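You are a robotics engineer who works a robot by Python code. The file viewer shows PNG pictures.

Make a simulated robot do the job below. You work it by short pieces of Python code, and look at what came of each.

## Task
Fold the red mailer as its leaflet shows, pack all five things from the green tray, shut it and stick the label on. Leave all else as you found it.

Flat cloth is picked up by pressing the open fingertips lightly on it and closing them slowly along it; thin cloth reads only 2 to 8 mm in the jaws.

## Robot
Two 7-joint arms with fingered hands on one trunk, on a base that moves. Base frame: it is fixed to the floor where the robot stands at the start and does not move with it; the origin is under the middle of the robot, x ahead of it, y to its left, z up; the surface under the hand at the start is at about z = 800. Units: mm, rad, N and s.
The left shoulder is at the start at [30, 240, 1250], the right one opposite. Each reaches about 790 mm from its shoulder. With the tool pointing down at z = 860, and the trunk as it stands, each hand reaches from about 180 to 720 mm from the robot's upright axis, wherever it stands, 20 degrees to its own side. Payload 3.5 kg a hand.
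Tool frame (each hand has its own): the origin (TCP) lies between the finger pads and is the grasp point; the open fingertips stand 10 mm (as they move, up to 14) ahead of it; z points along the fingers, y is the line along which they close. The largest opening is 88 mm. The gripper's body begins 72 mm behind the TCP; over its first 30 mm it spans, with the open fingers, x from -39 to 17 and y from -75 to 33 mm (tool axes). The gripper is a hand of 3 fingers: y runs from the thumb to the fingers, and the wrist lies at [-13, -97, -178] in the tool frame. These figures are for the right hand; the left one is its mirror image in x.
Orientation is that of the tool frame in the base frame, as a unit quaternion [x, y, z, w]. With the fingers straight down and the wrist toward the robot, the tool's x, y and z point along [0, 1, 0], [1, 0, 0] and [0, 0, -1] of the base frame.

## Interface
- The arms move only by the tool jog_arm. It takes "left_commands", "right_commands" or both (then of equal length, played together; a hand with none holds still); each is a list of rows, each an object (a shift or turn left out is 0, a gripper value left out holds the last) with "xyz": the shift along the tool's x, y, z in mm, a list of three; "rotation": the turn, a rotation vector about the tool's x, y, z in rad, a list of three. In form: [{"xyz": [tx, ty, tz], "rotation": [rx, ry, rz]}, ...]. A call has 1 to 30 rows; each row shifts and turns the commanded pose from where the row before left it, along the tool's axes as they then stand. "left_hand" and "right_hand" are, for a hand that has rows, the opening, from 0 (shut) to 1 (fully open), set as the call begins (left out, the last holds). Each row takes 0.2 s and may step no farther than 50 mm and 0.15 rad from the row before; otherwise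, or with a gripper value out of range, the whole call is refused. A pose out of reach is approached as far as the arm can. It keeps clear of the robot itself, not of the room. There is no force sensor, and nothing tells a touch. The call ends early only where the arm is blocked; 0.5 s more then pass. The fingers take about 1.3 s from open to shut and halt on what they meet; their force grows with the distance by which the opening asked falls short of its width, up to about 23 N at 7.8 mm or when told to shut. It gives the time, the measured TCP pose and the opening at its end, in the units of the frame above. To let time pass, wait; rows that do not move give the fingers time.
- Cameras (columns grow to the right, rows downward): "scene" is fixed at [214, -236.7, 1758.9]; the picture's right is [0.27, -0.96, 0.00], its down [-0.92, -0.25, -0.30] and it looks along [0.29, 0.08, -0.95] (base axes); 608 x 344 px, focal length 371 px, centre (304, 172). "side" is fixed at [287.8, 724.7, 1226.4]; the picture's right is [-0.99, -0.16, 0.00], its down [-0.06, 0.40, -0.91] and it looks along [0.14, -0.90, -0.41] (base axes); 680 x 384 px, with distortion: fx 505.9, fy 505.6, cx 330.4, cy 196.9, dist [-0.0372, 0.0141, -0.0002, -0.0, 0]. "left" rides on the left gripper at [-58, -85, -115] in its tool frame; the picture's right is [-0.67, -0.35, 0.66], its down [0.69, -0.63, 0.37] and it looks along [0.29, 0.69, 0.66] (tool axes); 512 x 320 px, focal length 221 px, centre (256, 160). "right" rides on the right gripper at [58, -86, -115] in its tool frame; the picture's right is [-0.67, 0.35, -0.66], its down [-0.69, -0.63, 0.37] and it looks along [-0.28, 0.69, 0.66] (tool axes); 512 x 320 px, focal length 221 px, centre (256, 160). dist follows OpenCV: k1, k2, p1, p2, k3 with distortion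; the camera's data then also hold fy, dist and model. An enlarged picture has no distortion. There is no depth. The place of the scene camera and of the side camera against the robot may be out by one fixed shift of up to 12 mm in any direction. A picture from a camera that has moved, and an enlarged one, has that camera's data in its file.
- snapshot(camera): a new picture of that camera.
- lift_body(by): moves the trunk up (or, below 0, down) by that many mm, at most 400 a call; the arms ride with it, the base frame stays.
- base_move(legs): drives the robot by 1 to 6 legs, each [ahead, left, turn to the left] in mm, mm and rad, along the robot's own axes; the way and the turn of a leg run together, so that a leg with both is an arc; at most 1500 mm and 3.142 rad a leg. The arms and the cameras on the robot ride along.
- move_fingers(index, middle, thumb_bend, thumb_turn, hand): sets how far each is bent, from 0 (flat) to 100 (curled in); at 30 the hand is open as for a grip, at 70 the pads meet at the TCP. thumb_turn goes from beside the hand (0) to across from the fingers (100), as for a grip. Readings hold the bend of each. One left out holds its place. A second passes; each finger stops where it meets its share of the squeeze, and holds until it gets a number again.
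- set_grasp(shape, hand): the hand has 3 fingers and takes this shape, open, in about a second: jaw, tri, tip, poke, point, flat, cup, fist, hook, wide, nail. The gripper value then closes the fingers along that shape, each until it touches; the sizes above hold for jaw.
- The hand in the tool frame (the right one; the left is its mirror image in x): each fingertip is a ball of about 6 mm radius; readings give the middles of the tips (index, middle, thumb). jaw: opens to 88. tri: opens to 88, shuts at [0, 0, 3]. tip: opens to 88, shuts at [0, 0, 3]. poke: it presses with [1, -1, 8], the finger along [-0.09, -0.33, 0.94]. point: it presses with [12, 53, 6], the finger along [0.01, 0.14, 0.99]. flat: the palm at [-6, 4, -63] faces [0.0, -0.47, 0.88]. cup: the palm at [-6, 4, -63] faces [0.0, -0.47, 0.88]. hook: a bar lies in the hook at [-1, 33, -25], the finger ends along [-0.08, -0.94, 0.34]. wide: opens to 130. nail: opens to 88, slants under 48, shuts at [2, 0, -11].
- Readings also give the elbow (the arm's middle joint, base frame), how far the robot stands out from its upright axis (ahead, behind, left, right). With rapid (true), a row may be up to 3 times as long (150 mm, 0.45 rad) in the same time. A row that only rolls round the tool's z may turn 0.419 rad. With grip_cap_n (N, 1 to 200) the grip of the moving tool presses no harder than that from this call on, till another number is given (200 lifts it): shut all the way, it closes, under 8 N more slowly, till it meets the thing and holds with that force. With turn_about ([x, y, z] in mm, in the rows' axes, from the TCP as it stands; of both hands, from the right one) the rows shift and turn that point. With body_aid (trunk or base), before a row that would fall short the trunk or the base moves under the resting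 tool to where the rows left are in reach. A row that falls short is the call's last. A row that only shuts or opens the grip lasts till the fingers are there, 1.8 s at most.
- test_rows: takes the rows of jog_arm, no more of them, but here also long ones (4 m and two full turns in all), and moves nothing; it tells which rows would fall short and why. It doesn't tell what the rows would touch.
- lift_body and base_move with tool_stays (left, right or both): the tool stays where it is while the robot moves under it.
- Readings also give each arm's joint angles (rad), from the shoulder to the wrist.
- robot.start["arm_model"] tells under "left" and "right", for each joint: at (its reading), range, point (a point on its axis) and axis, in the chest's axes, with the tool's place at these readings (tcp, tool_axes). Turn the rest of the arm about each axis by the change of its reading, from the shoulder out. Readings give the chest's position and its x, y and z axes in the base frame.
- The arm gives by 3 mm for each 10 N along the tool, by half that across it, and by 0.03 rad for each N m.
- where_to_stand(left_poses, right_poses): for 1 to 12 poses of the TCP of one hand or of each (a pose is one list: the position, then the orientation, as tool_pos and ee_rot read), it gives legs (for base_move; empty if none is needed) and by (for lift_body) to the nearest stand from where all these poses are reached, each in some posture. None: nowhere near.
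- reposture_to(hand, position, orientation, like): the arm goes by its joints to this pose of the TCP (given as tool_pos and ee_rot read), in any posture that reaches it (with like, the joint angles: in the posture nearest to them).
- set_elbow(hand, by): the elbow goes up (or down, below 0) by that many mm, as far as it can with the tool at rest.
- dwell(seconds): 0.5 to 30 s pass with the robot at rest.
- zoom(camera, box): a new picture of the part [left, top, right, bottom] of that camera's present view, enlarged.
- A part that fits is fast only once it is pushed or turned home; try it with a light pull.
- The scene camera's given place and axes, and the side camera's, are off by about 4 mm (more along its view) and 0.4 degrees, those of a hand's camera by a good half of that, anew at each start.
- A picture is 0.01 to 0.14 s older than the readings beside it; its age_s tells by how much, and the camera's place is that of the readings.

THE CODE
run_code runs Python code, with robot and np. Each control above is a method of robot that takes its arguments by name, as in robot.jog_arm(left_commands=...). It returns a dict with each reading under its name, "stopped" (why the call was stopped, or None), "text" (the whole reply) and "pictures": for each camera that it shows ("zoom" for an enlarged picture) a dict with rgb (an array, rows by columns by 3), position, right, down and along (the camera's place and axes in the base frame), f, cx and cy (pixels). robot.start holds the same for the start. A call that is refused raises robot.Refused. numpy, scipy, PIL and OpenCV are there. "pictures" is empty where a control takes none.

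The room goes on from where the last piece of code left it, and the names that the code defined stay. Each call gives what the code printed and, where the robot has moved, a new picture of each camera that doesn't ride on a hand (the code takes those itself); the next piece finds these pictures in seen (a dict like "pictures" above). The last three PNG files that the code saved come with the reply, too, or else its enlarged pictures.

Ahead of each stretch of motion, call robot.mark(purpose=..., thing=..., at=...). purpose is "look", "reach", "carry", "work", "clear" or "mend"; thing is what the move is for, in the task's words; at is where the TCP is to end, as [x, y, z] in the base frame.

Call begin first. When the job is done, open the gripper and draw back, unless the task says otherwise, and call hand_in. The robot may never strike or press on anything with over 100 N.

Request:
begin()

```text
The code runs in /workdir/runs/start0.
time_s: 0.0
left_tool_pos: [393.7, 95.2, 1002.9]
left_ee_rot: [0.707, 0.707, -0.001, -0.001]
left_width: 87.9
left_shape: jaw
left_bend: [30.0, 30.0, 30.0, 97.0]
left_fingertips: [[-5.2, 49.3, 2.0], [9.2, 50.1, 3.3], [-0.1, -49.7, 1.5]]
left_joint angles: [0.302, -0.108, -0.356, 2.257, 0.66, -2.459, 1.225]
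left_elbow: [123.5, 192.2, 964.9]
right_tool_pos: [451.2, -272.5, 942.7]
right_ee_rot: [0.707, 0.707, -0.001, -0.001]
right_width: 87.7
right_shape: jaw
right_bend: [30.0, 30.0, 30.0, 97.0]
right_fingertips: [[4.9, 48.2, 2.3], [-8.7, 50.4, 3.0], [-0.2, -50.0, 0.9]]
right_joint angles: [0.229, 0.326, 0.01, 2.061, 0.876, -1.916, 0.817]
right_elbow: [112.3, -332.0, 975.0]
trunk travel left (down, up): [-325.0, 129.0]
robot x, y, heading: [0.4, 1.4, -0.004]
stands out: [515.0, 230.0, 303.0, 395.0]
chest position: [-14.7, -1.8, 1249.5]
chest axes: [[0.9989, 0.0, -0.0474], [0.0, 1.0, 0.0007], [0.0474, -0.0007, 0.9989]]
at 0 s; pictures: scene, side
```

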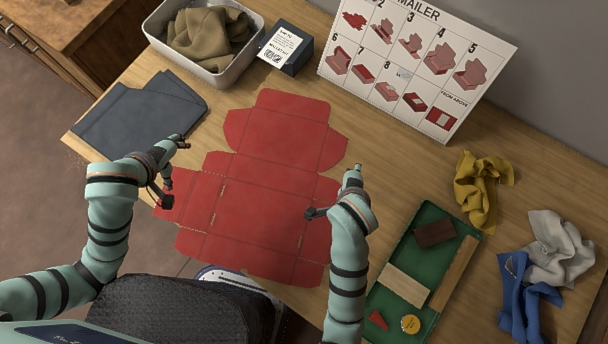

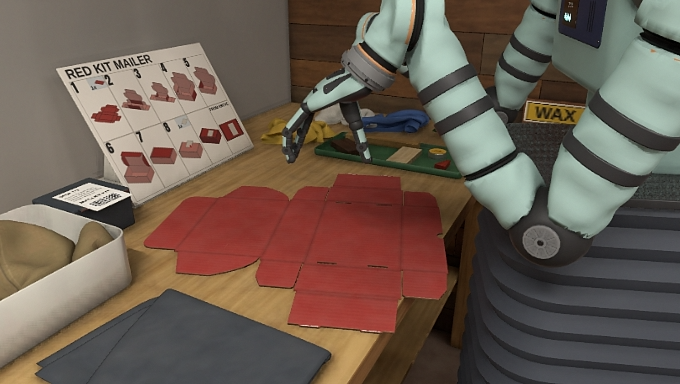

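```python
from PIL import Image
import cv2, json
print(robot.start.keys())
print(robot.start['text'] if 'text' in robot.start else '')
print(json.dumps(robot.start['arm_model'],default=str))
def save(p,name):
    Image.fromarray(p['rgb']).save(name)
z=robot.zoom(camera='scene',box=[310,0,525,150])
print(z['text'])
p=z['pictures']['zoom']; print(p['rgb'].shape, {k:v for k,v in p.items() if k!='rgb'})
save(p,'a.png')
z=robot.zoom(camera='side',box=[50,35,260,205]); save(z['pictures']['zoom'],'b.png')
```

```text
dict_keys(['stopped', 'text', 'time_s', 'left_tool_pos', 'left_ee_rot', 'left_width', 'left_shape', 'left_bend', 'left_fingertips', 'left_joint angles', 'left_elbow', 'right_tool_pos', 'right_ee_rot', 'right_width', 'right_shape', 'right_bend', 'right_fingertips', 'right_joint angles', 'right_elbow', 'trunk travel left (down, up)', 'robot x, y, heading', 'stands out', 'chest position', 'chest axes', 'pictures', 'arm_model'])
time_s: 0.0
left_tool_pos: [393.7, 95.2, 1002.9]
left_ee_rot: [0.707, 0.707, -0.001, -0.001]
left_width: 87.9
left_shape: jaw
left_bend: [30.0, 30.0, 30.0, 97.0]
left_fingertips: [[-5.2, 49.3, 2.0], [9.2, 50.1, 3.3], [-0.1, -49.7, 1.5]]
left_joint angles: [0.302, -0.108, -0.356, 2.257, 0.66, -2.459, 1.225]
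left_elbow: [123.5, 192.2, 964.9]
right_tool_pos: [451.2, -272.5, 942.7]
right_ee_rot: [0.707, 0.707, -0.001, -0.001]
right_width: 87.7
right_shape: jaw
right_bend: [30.0, 30.0, 30.0, 97.0]
right_fingertips: [[4.9, 48.2, 2.3], [-8.7, 50.4, 3.0], [-0.2, -50.0, 0.9]]
right_joint angles: [0.229, 0.326, 0.01, 2.061, 0.876, -1.916, 0.817]
right_elbow: [112.3, -332.0, 975.0]
trunk travel left (down, up): [-325.0, 129.0]
robot x, y, heading: [0.4, 1.4, -0.004]
stands out: [515.0, 230.0, 303.0, 395.0]
chest position: [-14.7, -1.8, 1249.5]
chest axes: [[0.9989, 0.0, -0.0474], [0.0, 1.0, 0.0007], [0.0474, -0.0007, 0.9989]]
{"left": {"at": [0.30177, -0.10821, -0.35517, 2.25671, 0.66026, -2.4583, 1.22505], "range": [[-1.15192, 2.96706], [-0.40143, 2.56563], [-2.56563, 2.56563], [0.03491, 2.51327], [-2.86234, 2.86234], [-2.86234, 2.86234], [-3.00197, 3.00197]], "point": [[38.0, 173.9, 1.0], [44.0, 241.1, 1.8], [68.7, 230.1, -84.4], [151.2, 192.3, -276.8], [217.5, 158.7, -216.2], [312.1, 109.5, -53.7], [347.3, 109.4, -96.0]], "axis": [[0.0004, -0.9556, -0.2948], [0.9544, -0.0877, 0.2855], [-0.2743, 0.1209, 0.954], [-0.4427, -0.8966, -0.0137], [-0.4869, 0.2532, -0.836], [-0.9462, -0.2935, -0.1361], [-0.6394, 0.0005, 0.7689]], "slides": [false, false, false, false, false, false, false], "tcp": [417.4, 96.7, -226.7], "tool_axes": [[0.0, 1.0, -0.0007], [0.9989, 0.0001, 0.0479], [0.0479, -0.0007, -0.9989]]}, "right": {"at": [0.22829, 0.32655, 0.01117, 2.06176, 0.87685, -1.91672, 0.81734], "range": [[-1.15192, 2.96706], [-0.40143, 2.56563], [-2.56563, 2.56563], [0.03491, 2.51327], [-2.86234, 2.86234], [-2.86234, 2.86234], [-3.00197, 3.00197]], "point": [[38.0, -172.1, 1.3], [42.5, -239.3, 1.8], [63.1, -267.7, -81.5], [139.2, -332.2, -269.4], [227.0, -321.4, -232.2], [373.0, -282.9, -109.8],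 [408.2, -282.9, -152.1]], "axis": [[-0.0005, -0.9551, 0.2962], [-0.9737, -0.067, -0.2176], [0.2276, -0.3139, -0.9218], [-0.0174, -0.9478, 0.3184], [0.7512, 0.1977, 0.6297], [0.8053, -0.5925, 0.0196], [0.6394, -0.0006, -0.7689]], "slides": [false, false, false, false, false, false, false], "tcp": [478.3, -270.4, -282.8], "tool_axes": [[0.0001, 1.0, -0.0007], [0.9989, -0.0001, 0.0479], [0.0479, -0.0007, -0.9989]]}}
2.29 times; it has an f, cx and cy of its own
(344, 608, 3) {'position': array([ 214. , -236.7, 1758.9]), 'right': array([ 0.2653, -0.9642,  0.    ]), 'down': array([-0.9191, -0.2529, -0.3022]), 'along': array([ 0.2914,  0.0802, -0.9532]), 'f': 851.1, 'cx': 43.7, 'cy': 394.5, 'age_s': 0.066}
at 0 s; pictures: a.png, b.png
```

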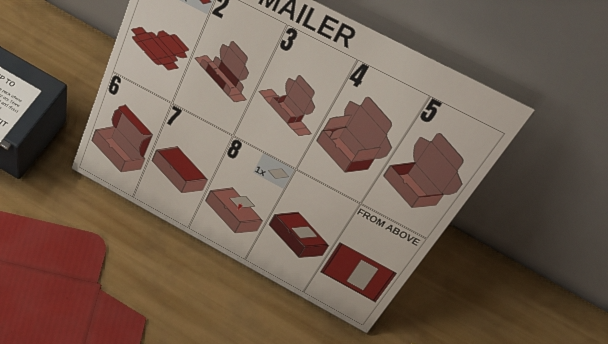

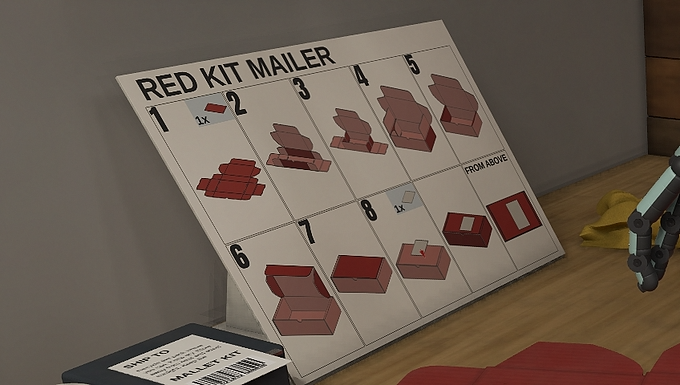

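```python
def Z(cam,box):
    return robot.zoom(camera=cam,box=box)['pictures']['zoom']
def saveup(p,name,s=2):
    im=Image.fromarray(p['rgb']); im=im.resize((im.width*s,im.height*s),Image.LANCZOS); im.save(name)
saveup(Z('side',[100,60,213,124]),'a.png')
saveup(Z('side',[140,45,253,109]),'b.png')
saveup(Z('side',[115,108,228,172]),'c.png')
```

```text
at 0 s; pictures: a.png, b.png, c.png
```

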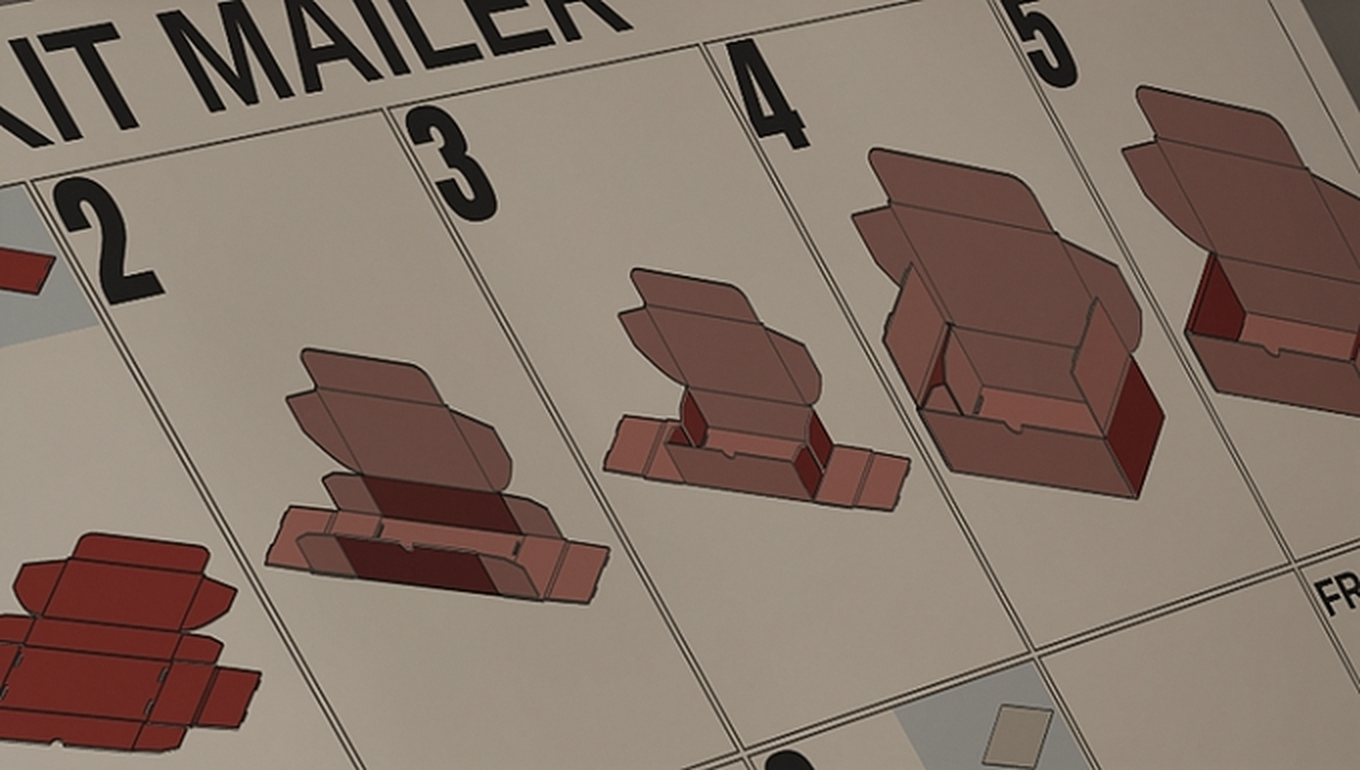

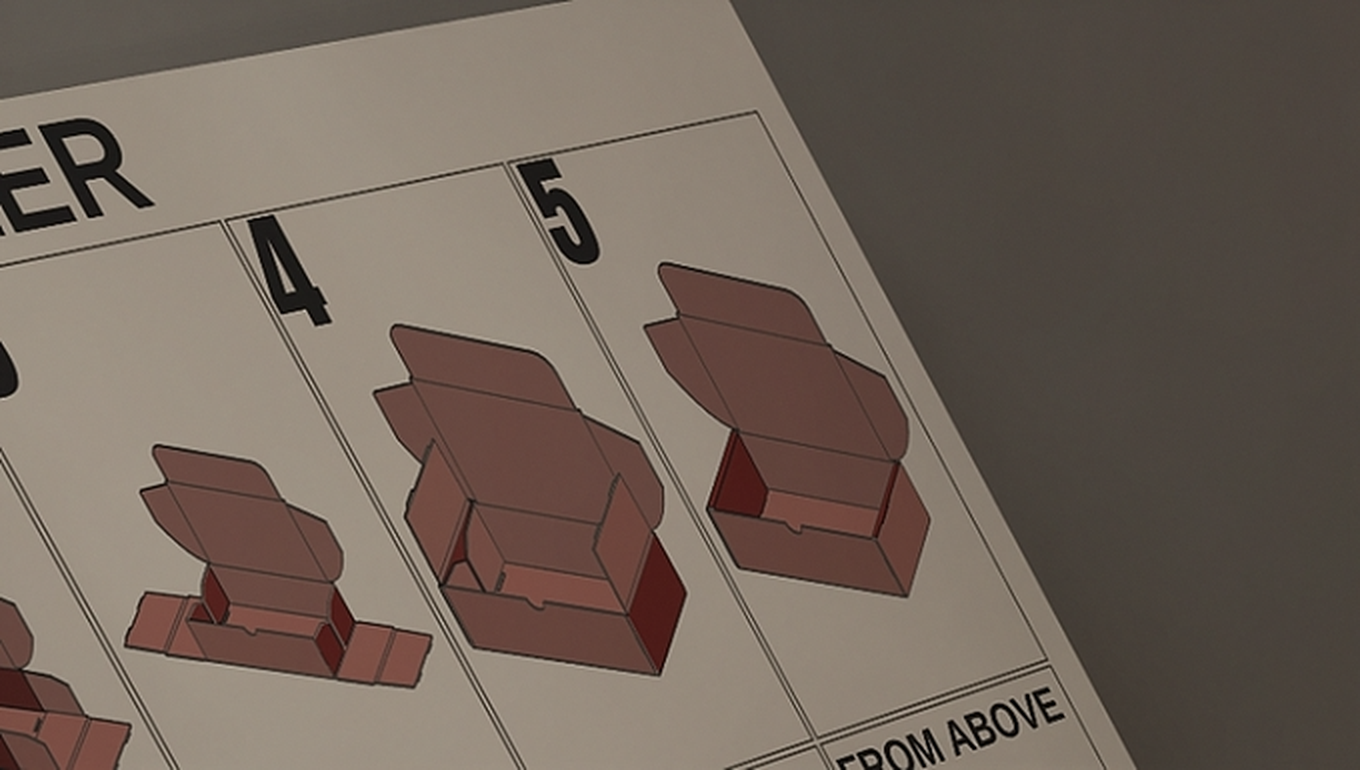

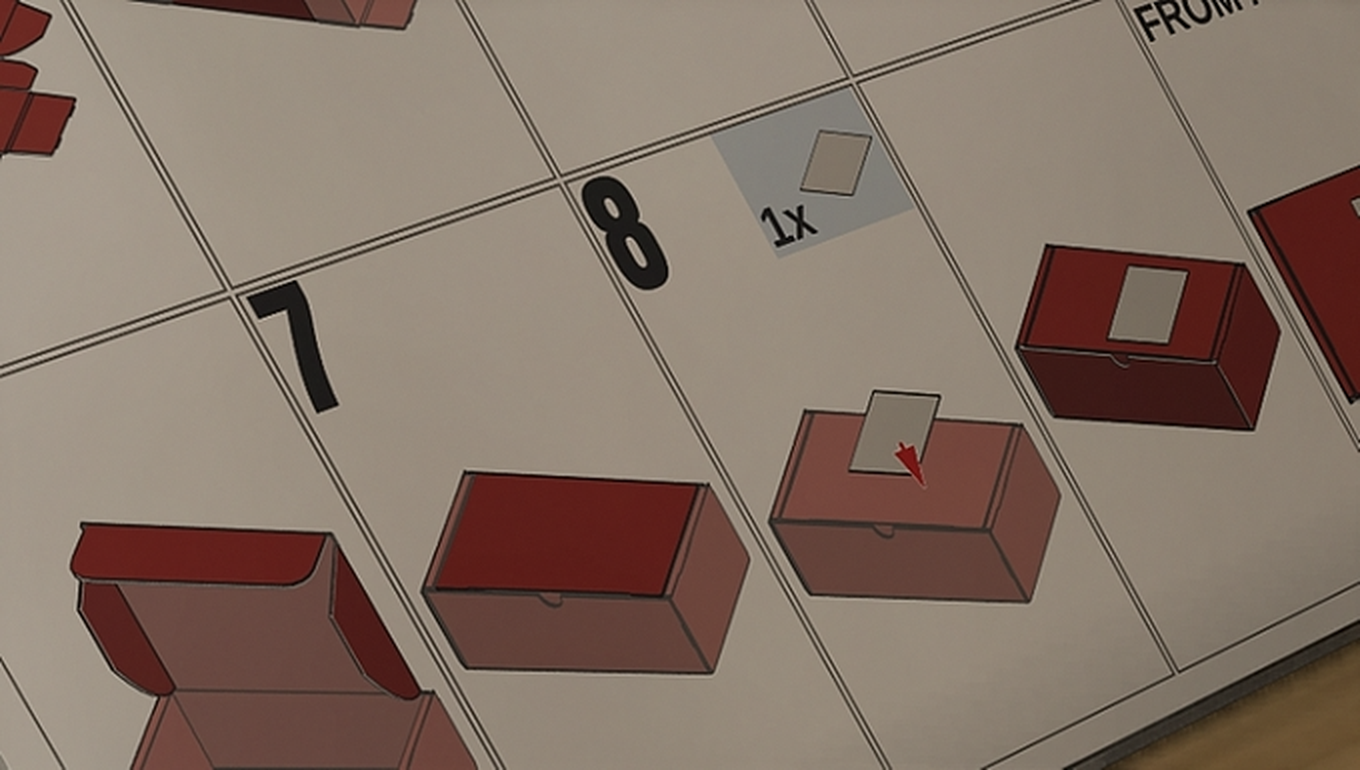

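```python
saveup(Z('scene',[335,5,436,62]),'a.png')
saveup(Z('scene',[400,35,501,92]),'b.png')
saveup(Z('scene',[370,70,478,135]),'c.png')
```

```text
at 0 s; pictures: a.png, b.png, c.png
```

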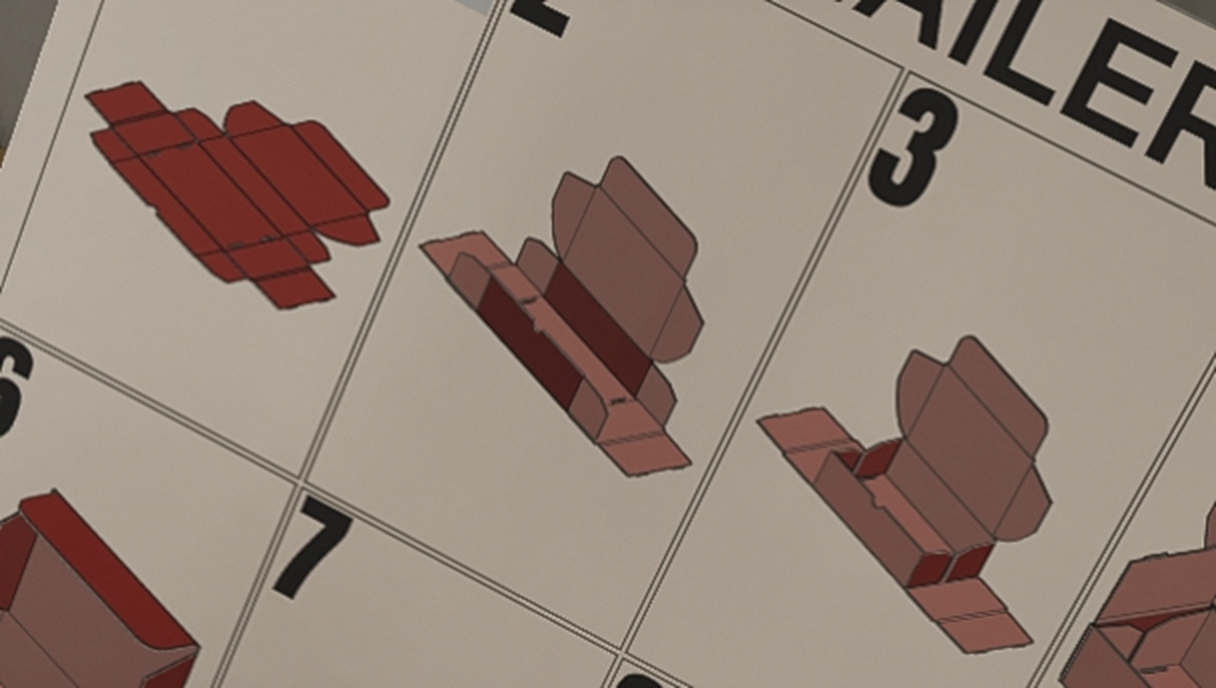

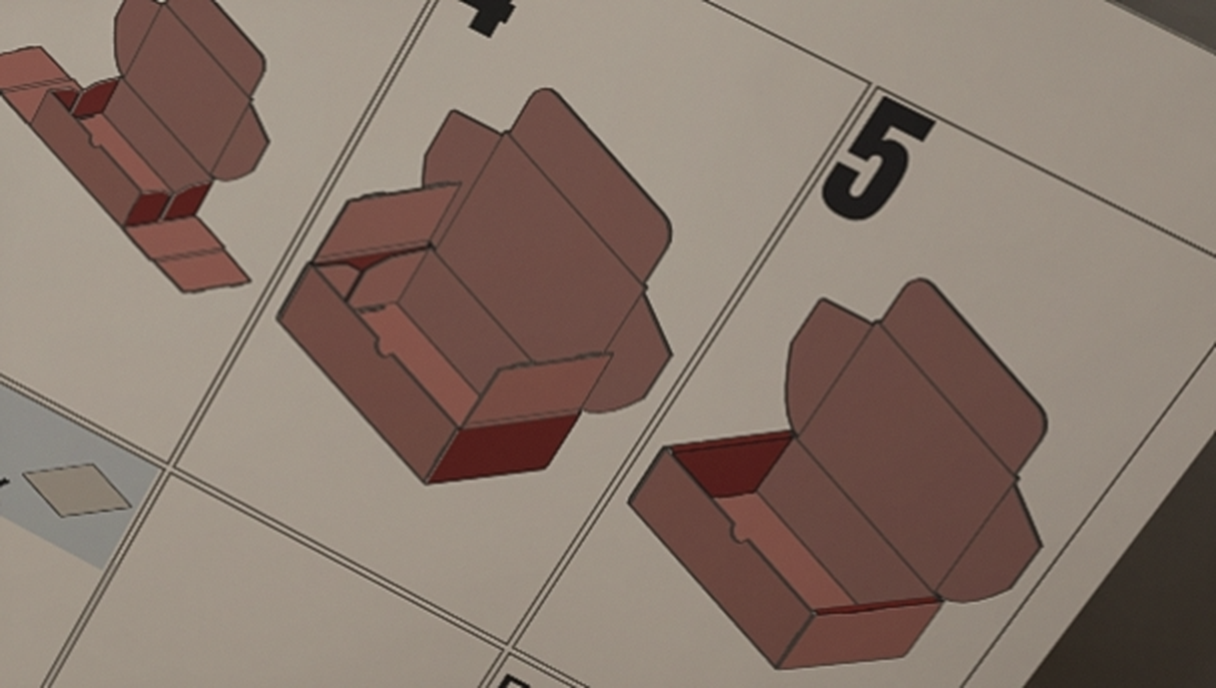

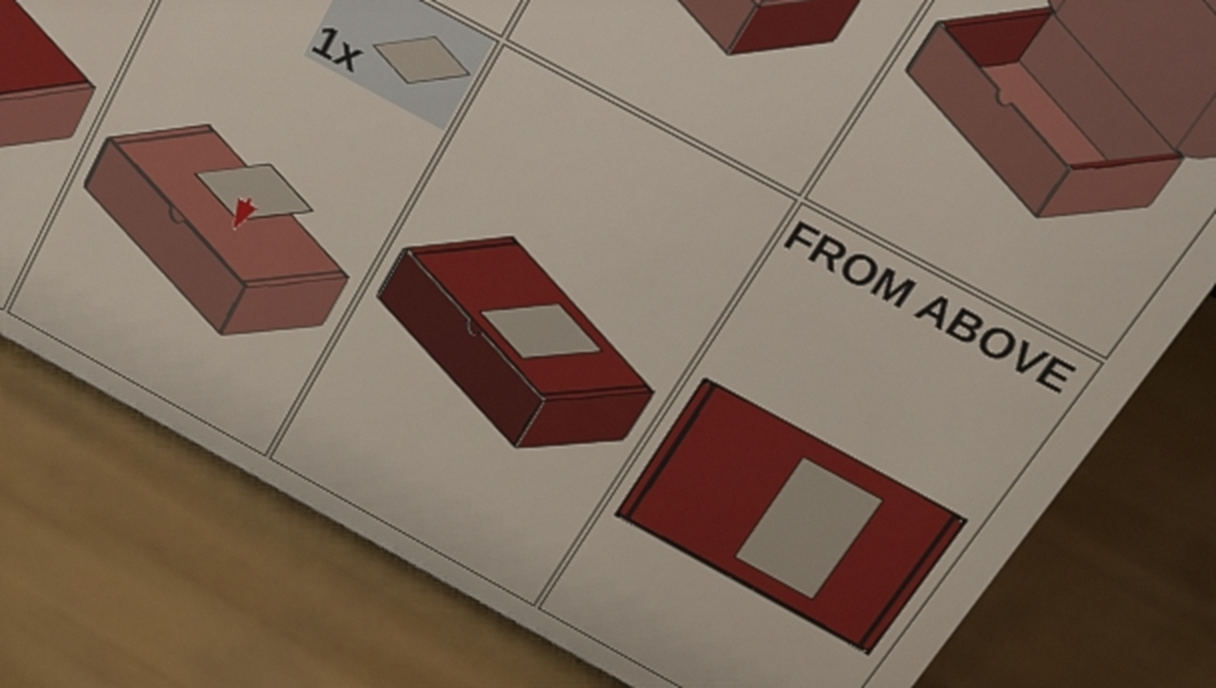

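```python
pS=Z('scene',[140,75,370,300]); saveup(pS,'a.png',2)
pT=Z('scene',[355,190,500,344]); saveup(pT,'b.png',2)
pL=Z('scene',[240,10,340,85]); saveup(pL,'c.png',2)
print(pS['rgb'].shape,pT['rgb'].shape,pL['rgb'].shape)
```

```text
(344, 608, 3) (344, 608, 3) (344, 608, 3)
at 0 s; pictures: a.png, b.png, c.png
```

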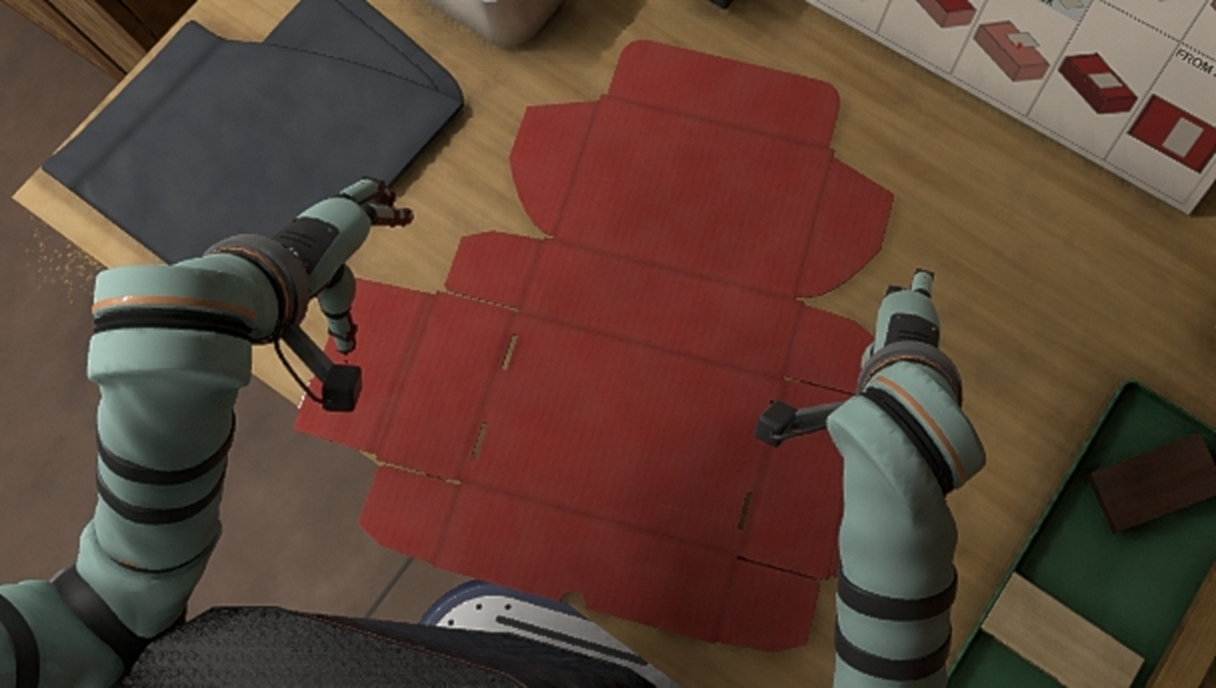

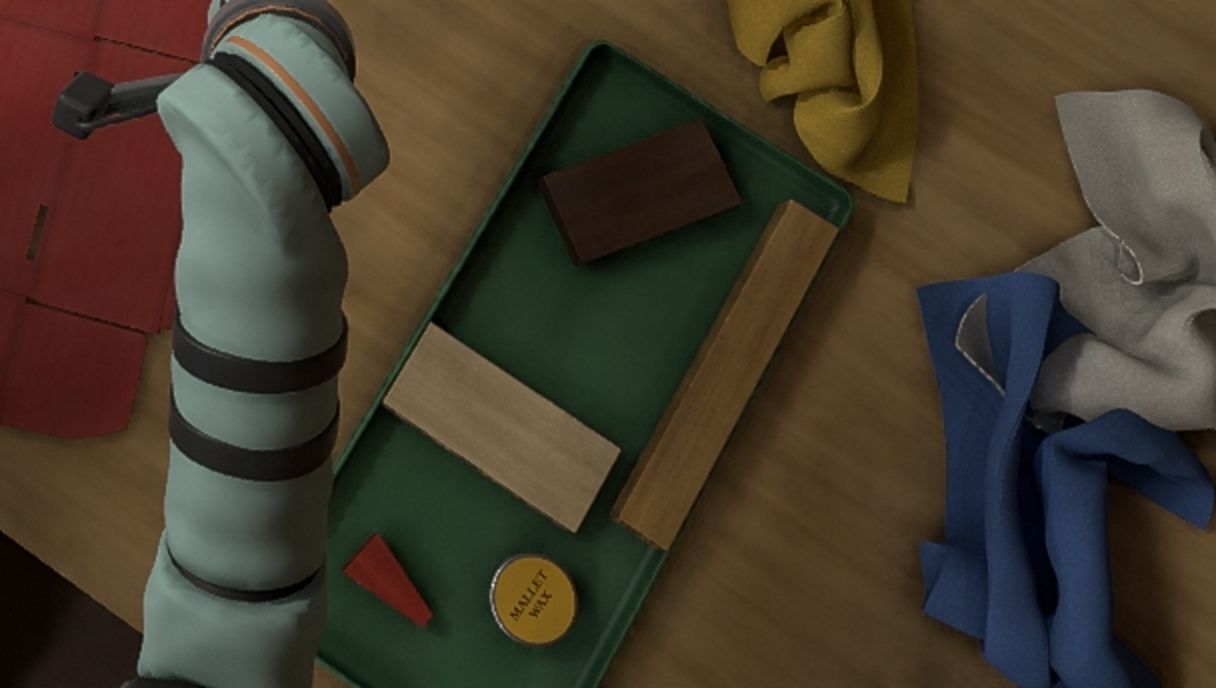

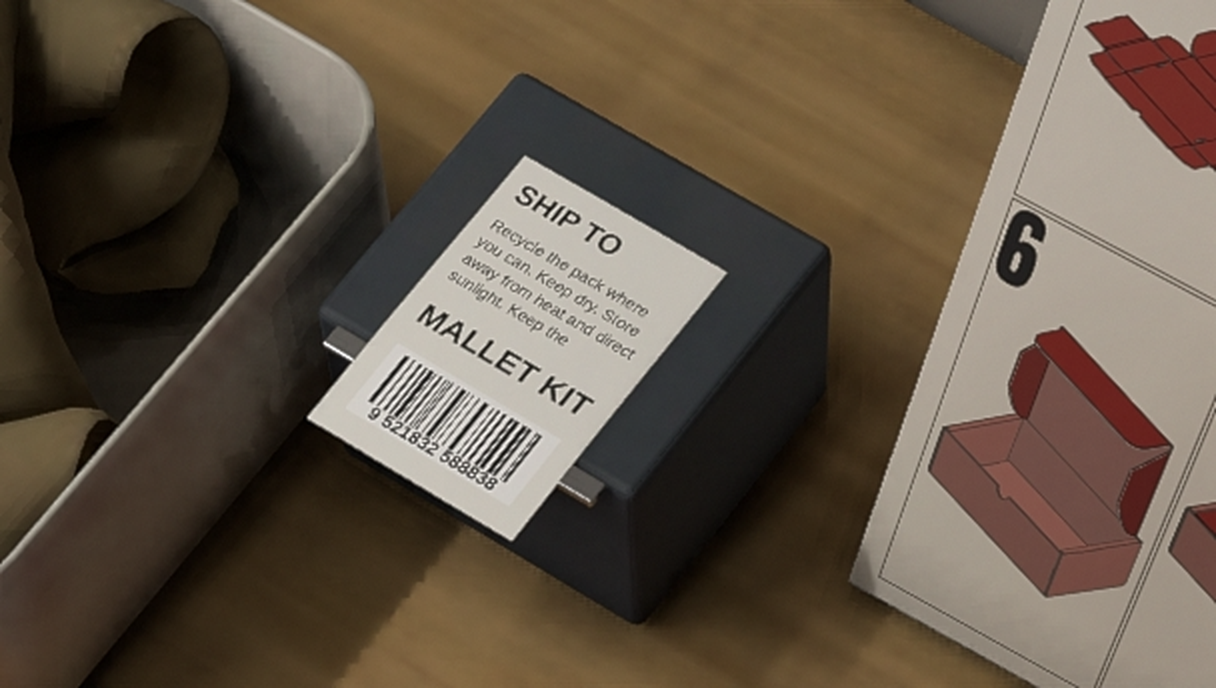

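```python
qS=Z('side',[135,160,475,350]); saveup(qS,'a.png',2)
qT=Z('side',[300,110,480,200]); saveup(qT,'b.png',2)
qL=Z('side',[20,165,150,240]); saveup(qL,'c.png',2)
```

```text
at 0 s; pictures: a.png, b.png, c.png
```

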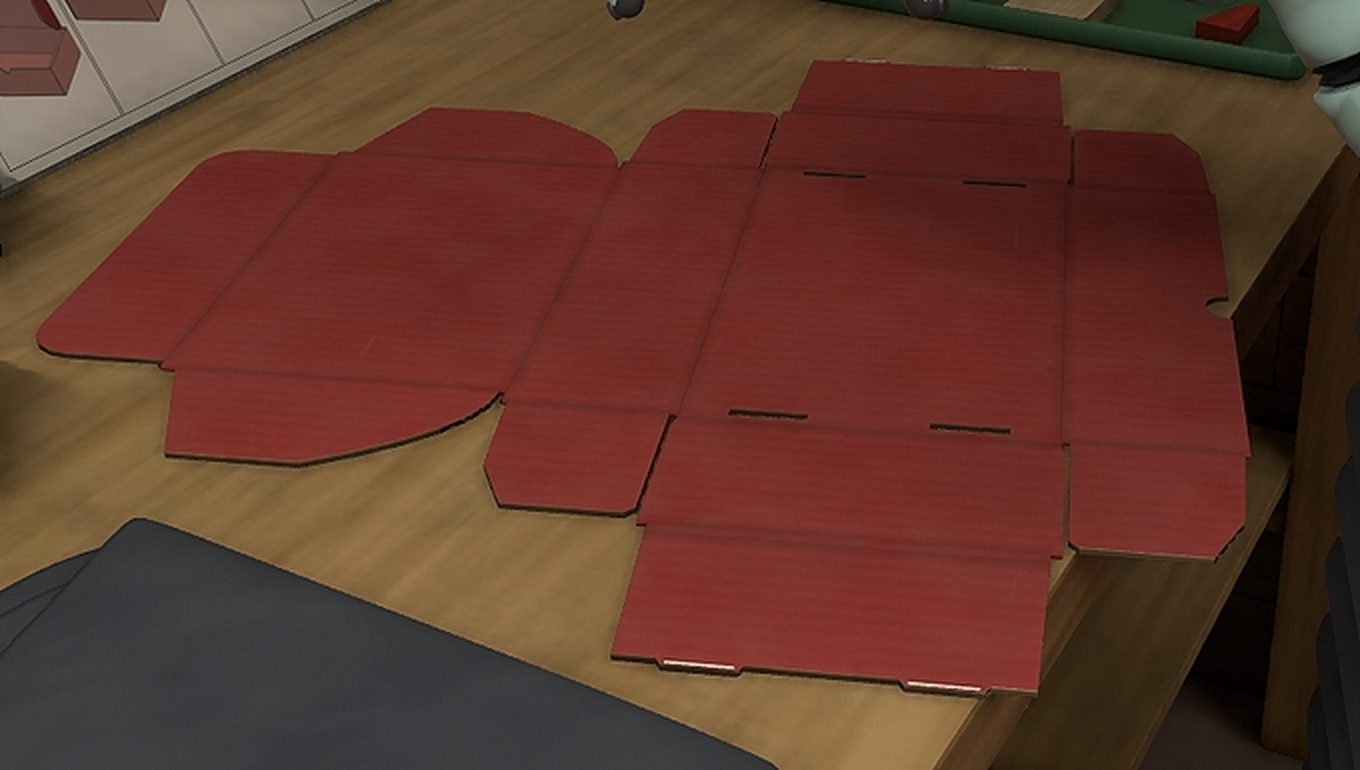

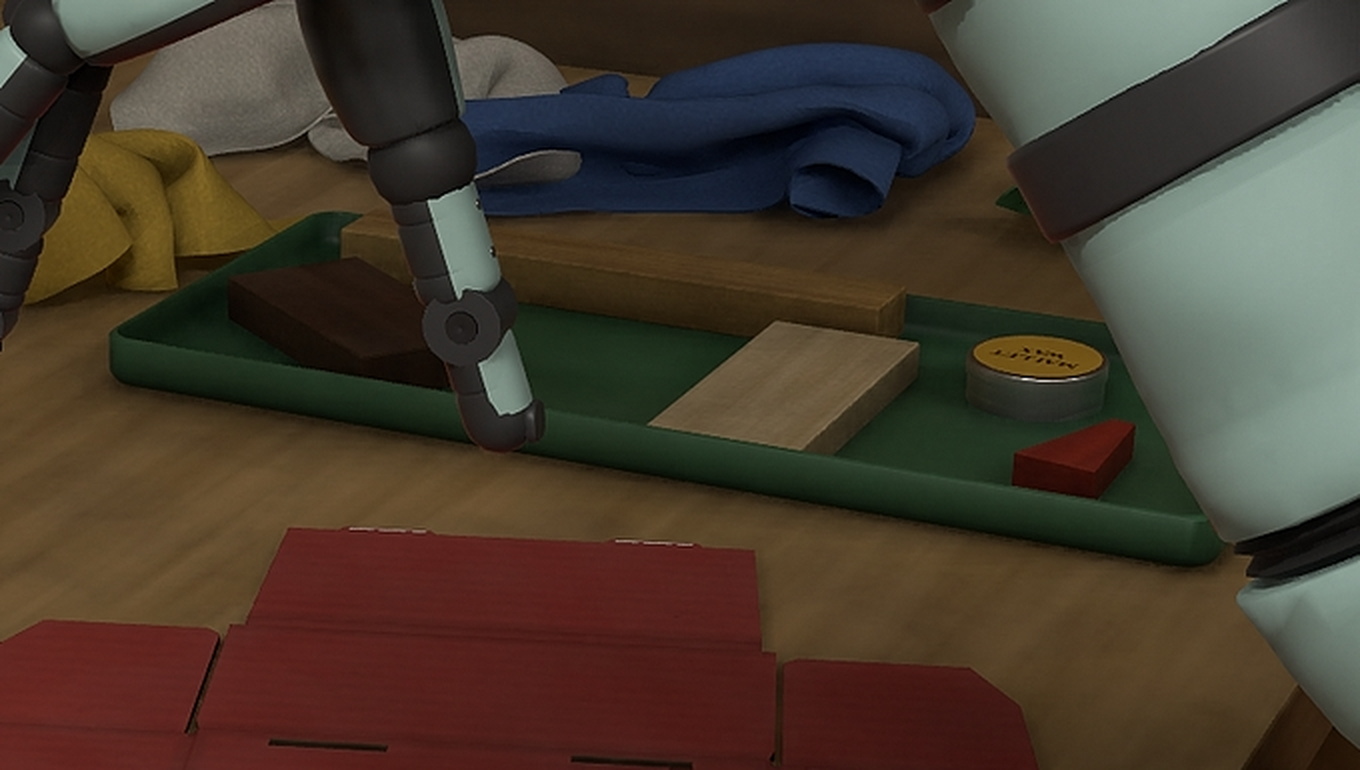

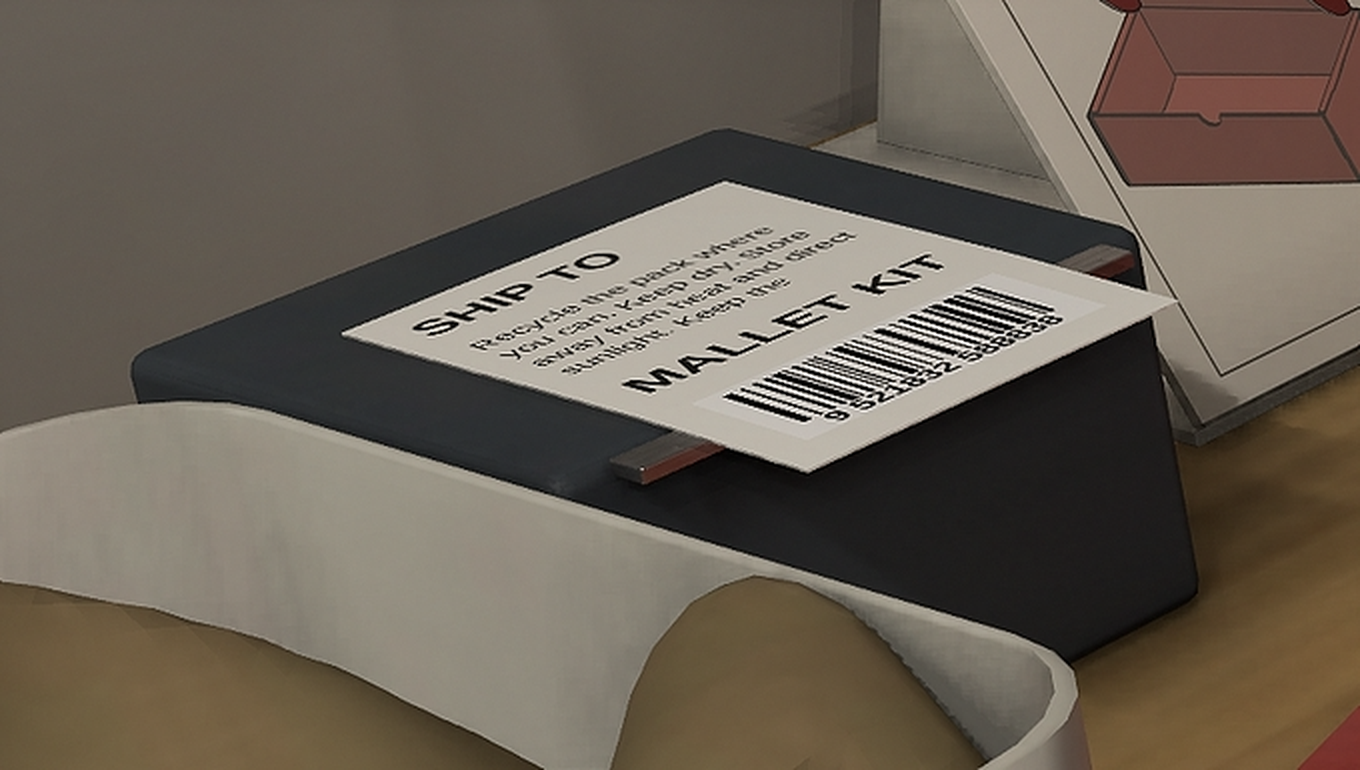

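```python
from scipy.spatial.transform import Rotation as Rot
np.set_printoptions(precision=1,suppress=True,linewidth=160)
def ray(p,u,v):
    d=np.array(p['along'])+np.array(p['right'])*(u-p['cx'])/p['f']+np.array(p['down'])*(v-p['cy'])/p.get('fy',p['f'])
    return np.array(p['position'],float), d/np.linalg.norm(d)
def onz(p,u,v,z):
    o,d=ray(p,u,v); return o+d*(z-o[2])/d[2]
def proj(p,P):
    P=np.atleast_2d(np.array(P,float))-p['position']
    zz=P@p['along']
    x=(P@p['right'])/zz; y=(P@p['down'])/zz
    if 'dist' in p and p['dist'] is not None:
        k1,k2,p1,p2,k3=p['dist']; r2=x*x+y*y; s=1+k1*r2+k2*r2*r2+k3*r2**3
        x,y=x*s+2*p1*x*y+p2*(r2+2*x*x), y*s+p1*(r2+2*y*y)+2*p2*x*y
    return np.stack([p['cx']+p['f']*x,p['cy']+p.get('fy',p['f'])*y],-1)
def tri(*obs):
    A=np.zeros((3,3));b=np.zeros(3);rs=[]
    for p,u,v in obs:
        o,d=ray(p,u,v);M=np.eye(3)-np.outer(d,d);A+=M;b+=M@o;rs.append((o,M))
    X=np.linalg.solve(A,b)
    return X,[round(float(np.linalg.norm(M@(X-o))),1) for o,M in rs]
def up(u,v,s=2): return ((u+.5)/s-.5,(v+.5)/s-.5)
pts={'slotL_near_out':((474,459),(1009,430)),'slotL_far_out':((515,336),(730,411)),'slotR_near':((741,529),(1025,185)),
'lidL tip':((526,106),(166,454)),'lidRtip':((893,194),(431,108)),'innerL near':((296,429),(1037,692)),'frontL':((436,567),(1250,455)),'lidhingeL':((552,237),(501,394)),'lidhingeR':((799,298),(620,164)),
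'notch':((573,594),(1206,305))}
for k,(a,b) in pts.items():
    X,e=tri((pS,*up(*a)),(qS,*up(*b)))
    print(k,X,e,onz(pS,*up(*a),803),onz(qS,*up(*b),803))
hl=robot.snapshot(camera='left')['pictures']['left']; hr=robot.snapshot(camera='right')['pictures']['right']
saveup(hl,'a.png'); saveup(hr,'b.png')
print({k:v for k,v in hl.items() if k!='rgb'})
```

```text
slotL_near_out [305.3  37.8 801.5] [1.2, 1.2] [304.   37.4 803. ] [306.4  40.1 803. ]
slotL_far_out [417.1  40.1 800.8] [1.2, 1.2] [415.4  39.3 803. ] [417.7  43.3 803. ]
slotR_near [ 309.7 -195.9  800.4] [1.7, 1.7] [ 307.7 -196.   803. ] [ 311.3 -190.8  803. ]
lidL tip [630.4 103.6 799.5] [0.2, 0.2] [629.1 102.5 803. ] [627.4 108.8 803. ]
lidRtip [ 636.9 -248.2  798.7] [1.3, 1.3] [ 633.6 -248.3  803. ] [ 634.9 -239.5  803. ]
innerL near [288.4 193.7 799.9] [0.2, 0.2] [288.  192.4 803. ] [288.7 197.5 803. ]
frontL [212.2  38.3 799.7] [0.6, 0.6] [211.6  37.4 803. ] [213.4  43.6 803. ]
lidhingeL [513.6  38.8 799. ] [0.6, 0.6] [511.7  37.5 803. ] [512.2  45.  803. ]
lidhingeR [ 517.2 -190.9  799.4] [1.1, 1.1] [ 515.  -191.2  803. ] [ 516.5 -183.7  803. ]
notch [223.6 -78.  802.6] [2.6, 2.6] [221.1 -77.9 803. ] [226.2 -77.4 803. ]
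{'position': array([ 306.8,   37.2, 1117. ]), 'right': array([-0.3, -0.7, -0.7]), 'down': array([-0.6,  0.7, -0.4]), 'along': array([ 0.7,  0.3, -0.7]), 'f': 221.3, 'cx': 256.0, 'cy': 160.0, 'age_s': 0.031}
at 0 s; pictures: a.png, b.png
```

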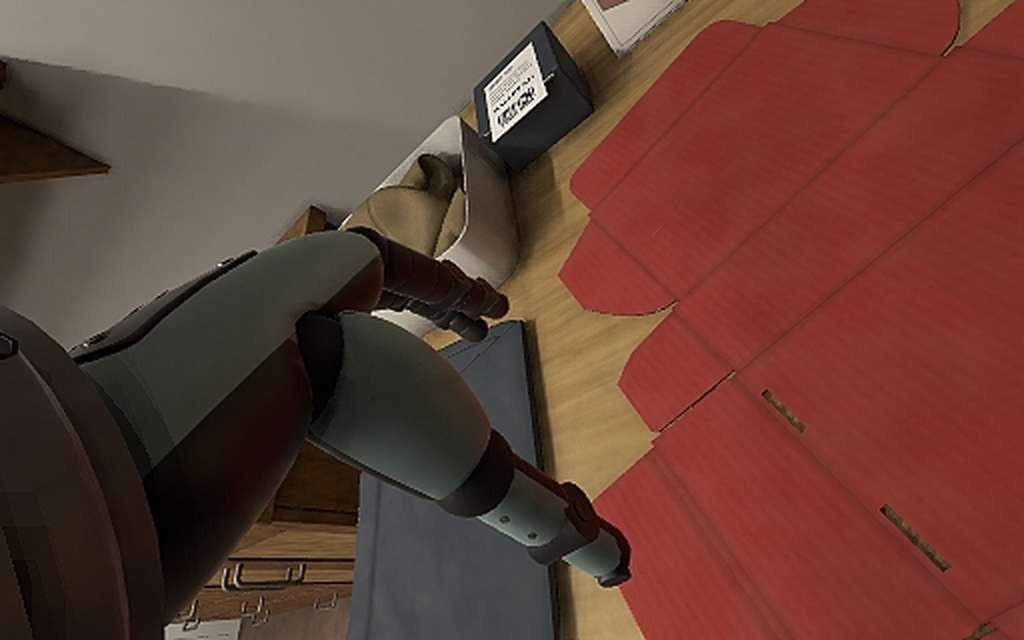

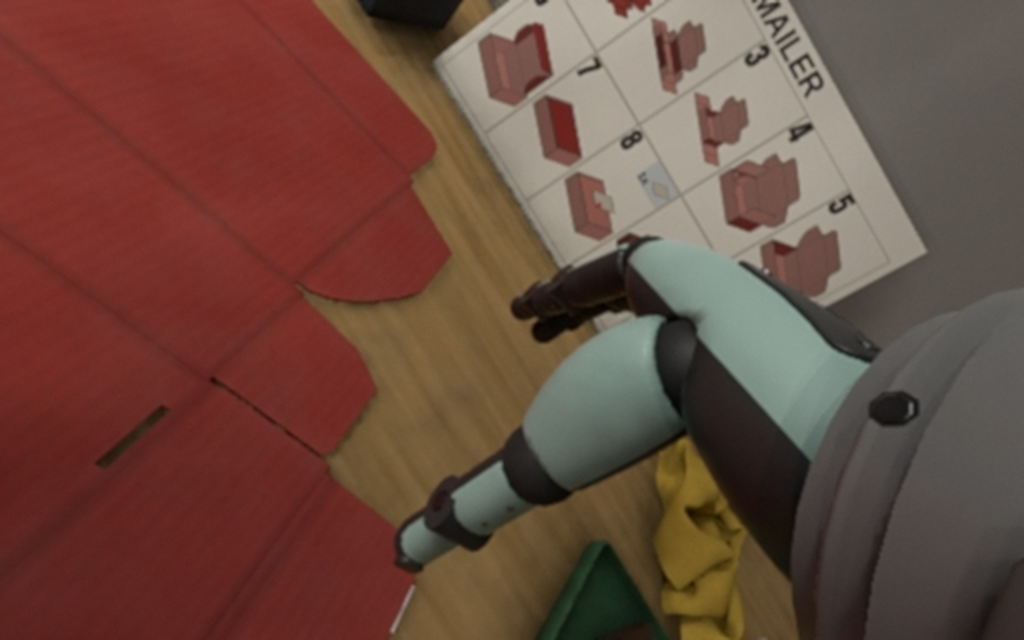

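```python
def ortho(ps,x0,x1,y0,y1,z,s=2.0,grid=50):
    # image: up = +x, left = +y
    H=int((x1-x0)*s);W=int((y1-y0)*s)
    X=x1-(np.arange(H)+.5)/s;Y=y1-(np.arange(W)+.5)/s
    YY,XX=np.meshgrid(Y,X)
    P=np.stack([XX,YY,np.full_like(XX,z)],-1).reshape(-1,3)
    out=np.zeros((H,W,3),np.uint8)
    for p in ps:
        uv=proj(p,P).reshape(H,W,2).astype(np.float32)
        h,w=p['rgb'].shape[:2]
        front=((P-p['position'])@p['along']).reshape(H,W)>0
        m=(uv[...,0]>=0)&(uv[...,0]<=w-1)&(uv[...,1]>=0)&(uv[...,1]<=h-1)&front
        im=cv2.remap(np.ascontiguousarray(p['rgb']),uv[...,0],uv[...,1],cv2.INTER_CUBIC)
        out[m]=im[m]
    if grid:
        for x in range(int(np.ceil(x0/grid)*grid),int(x1),grid):
            r=int((x1-x)*s); cv2.putText(out,str(x),(2,r-2),0,0.45,(255,255,0),1)
            for y in range(int(np.ceil(y0/grid)*grid),int(y1),grid):
                c=int((y1-y)*s); cv2.drawMarker(out,(c,r),(0,255,255),0,7,1)
        for y in range(int(np.ceil(y0/grid)*grid),int(y1),grid):
            c=int((y1-y)*s); cv2.putText(out,str(y),(c-12,14),0,0.45,(255,255,0),1)
    return out
def tiles(cam,box,nx,ny):
    l,t,r,b=box;res=[]
    for i in range(nx):
        for j in range(ny):
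            res.append(Z(cam,[int(l+(r-l)*i/nx),int(t+(b-t)*j/ny),int(np.ceil(l+(r-l)*(i+1)/nx)),int(np.ceil(t+(b-t)*(j+1)/ny))]))
    return res
def bright(im,g=1.5): return np.clip(im.astype(float)*g,0,255).astype(np.uint8)
TS=tiles('scene',[140,75,380,300],2,3)
TQ=tiles('side',[135,160,475,350],2,2)
Image.fromarray(bright(ortho(TS,180,760,-380,240,800))).save('a.png')
Image.fromarray(bright(ortho(TQ,180,760,-380,240,800))).save('b.png')
TL=tiles('left',[250,0,512,320],1,2); TR=tiles('right',[0,0,260,320],1,2)
Image.fromarray(bright(ortho(TR+TL,180,760,-380,240,800))).save('c.png')
```

```text
at 0 s; pictures: a.png, b.png, c.png
```

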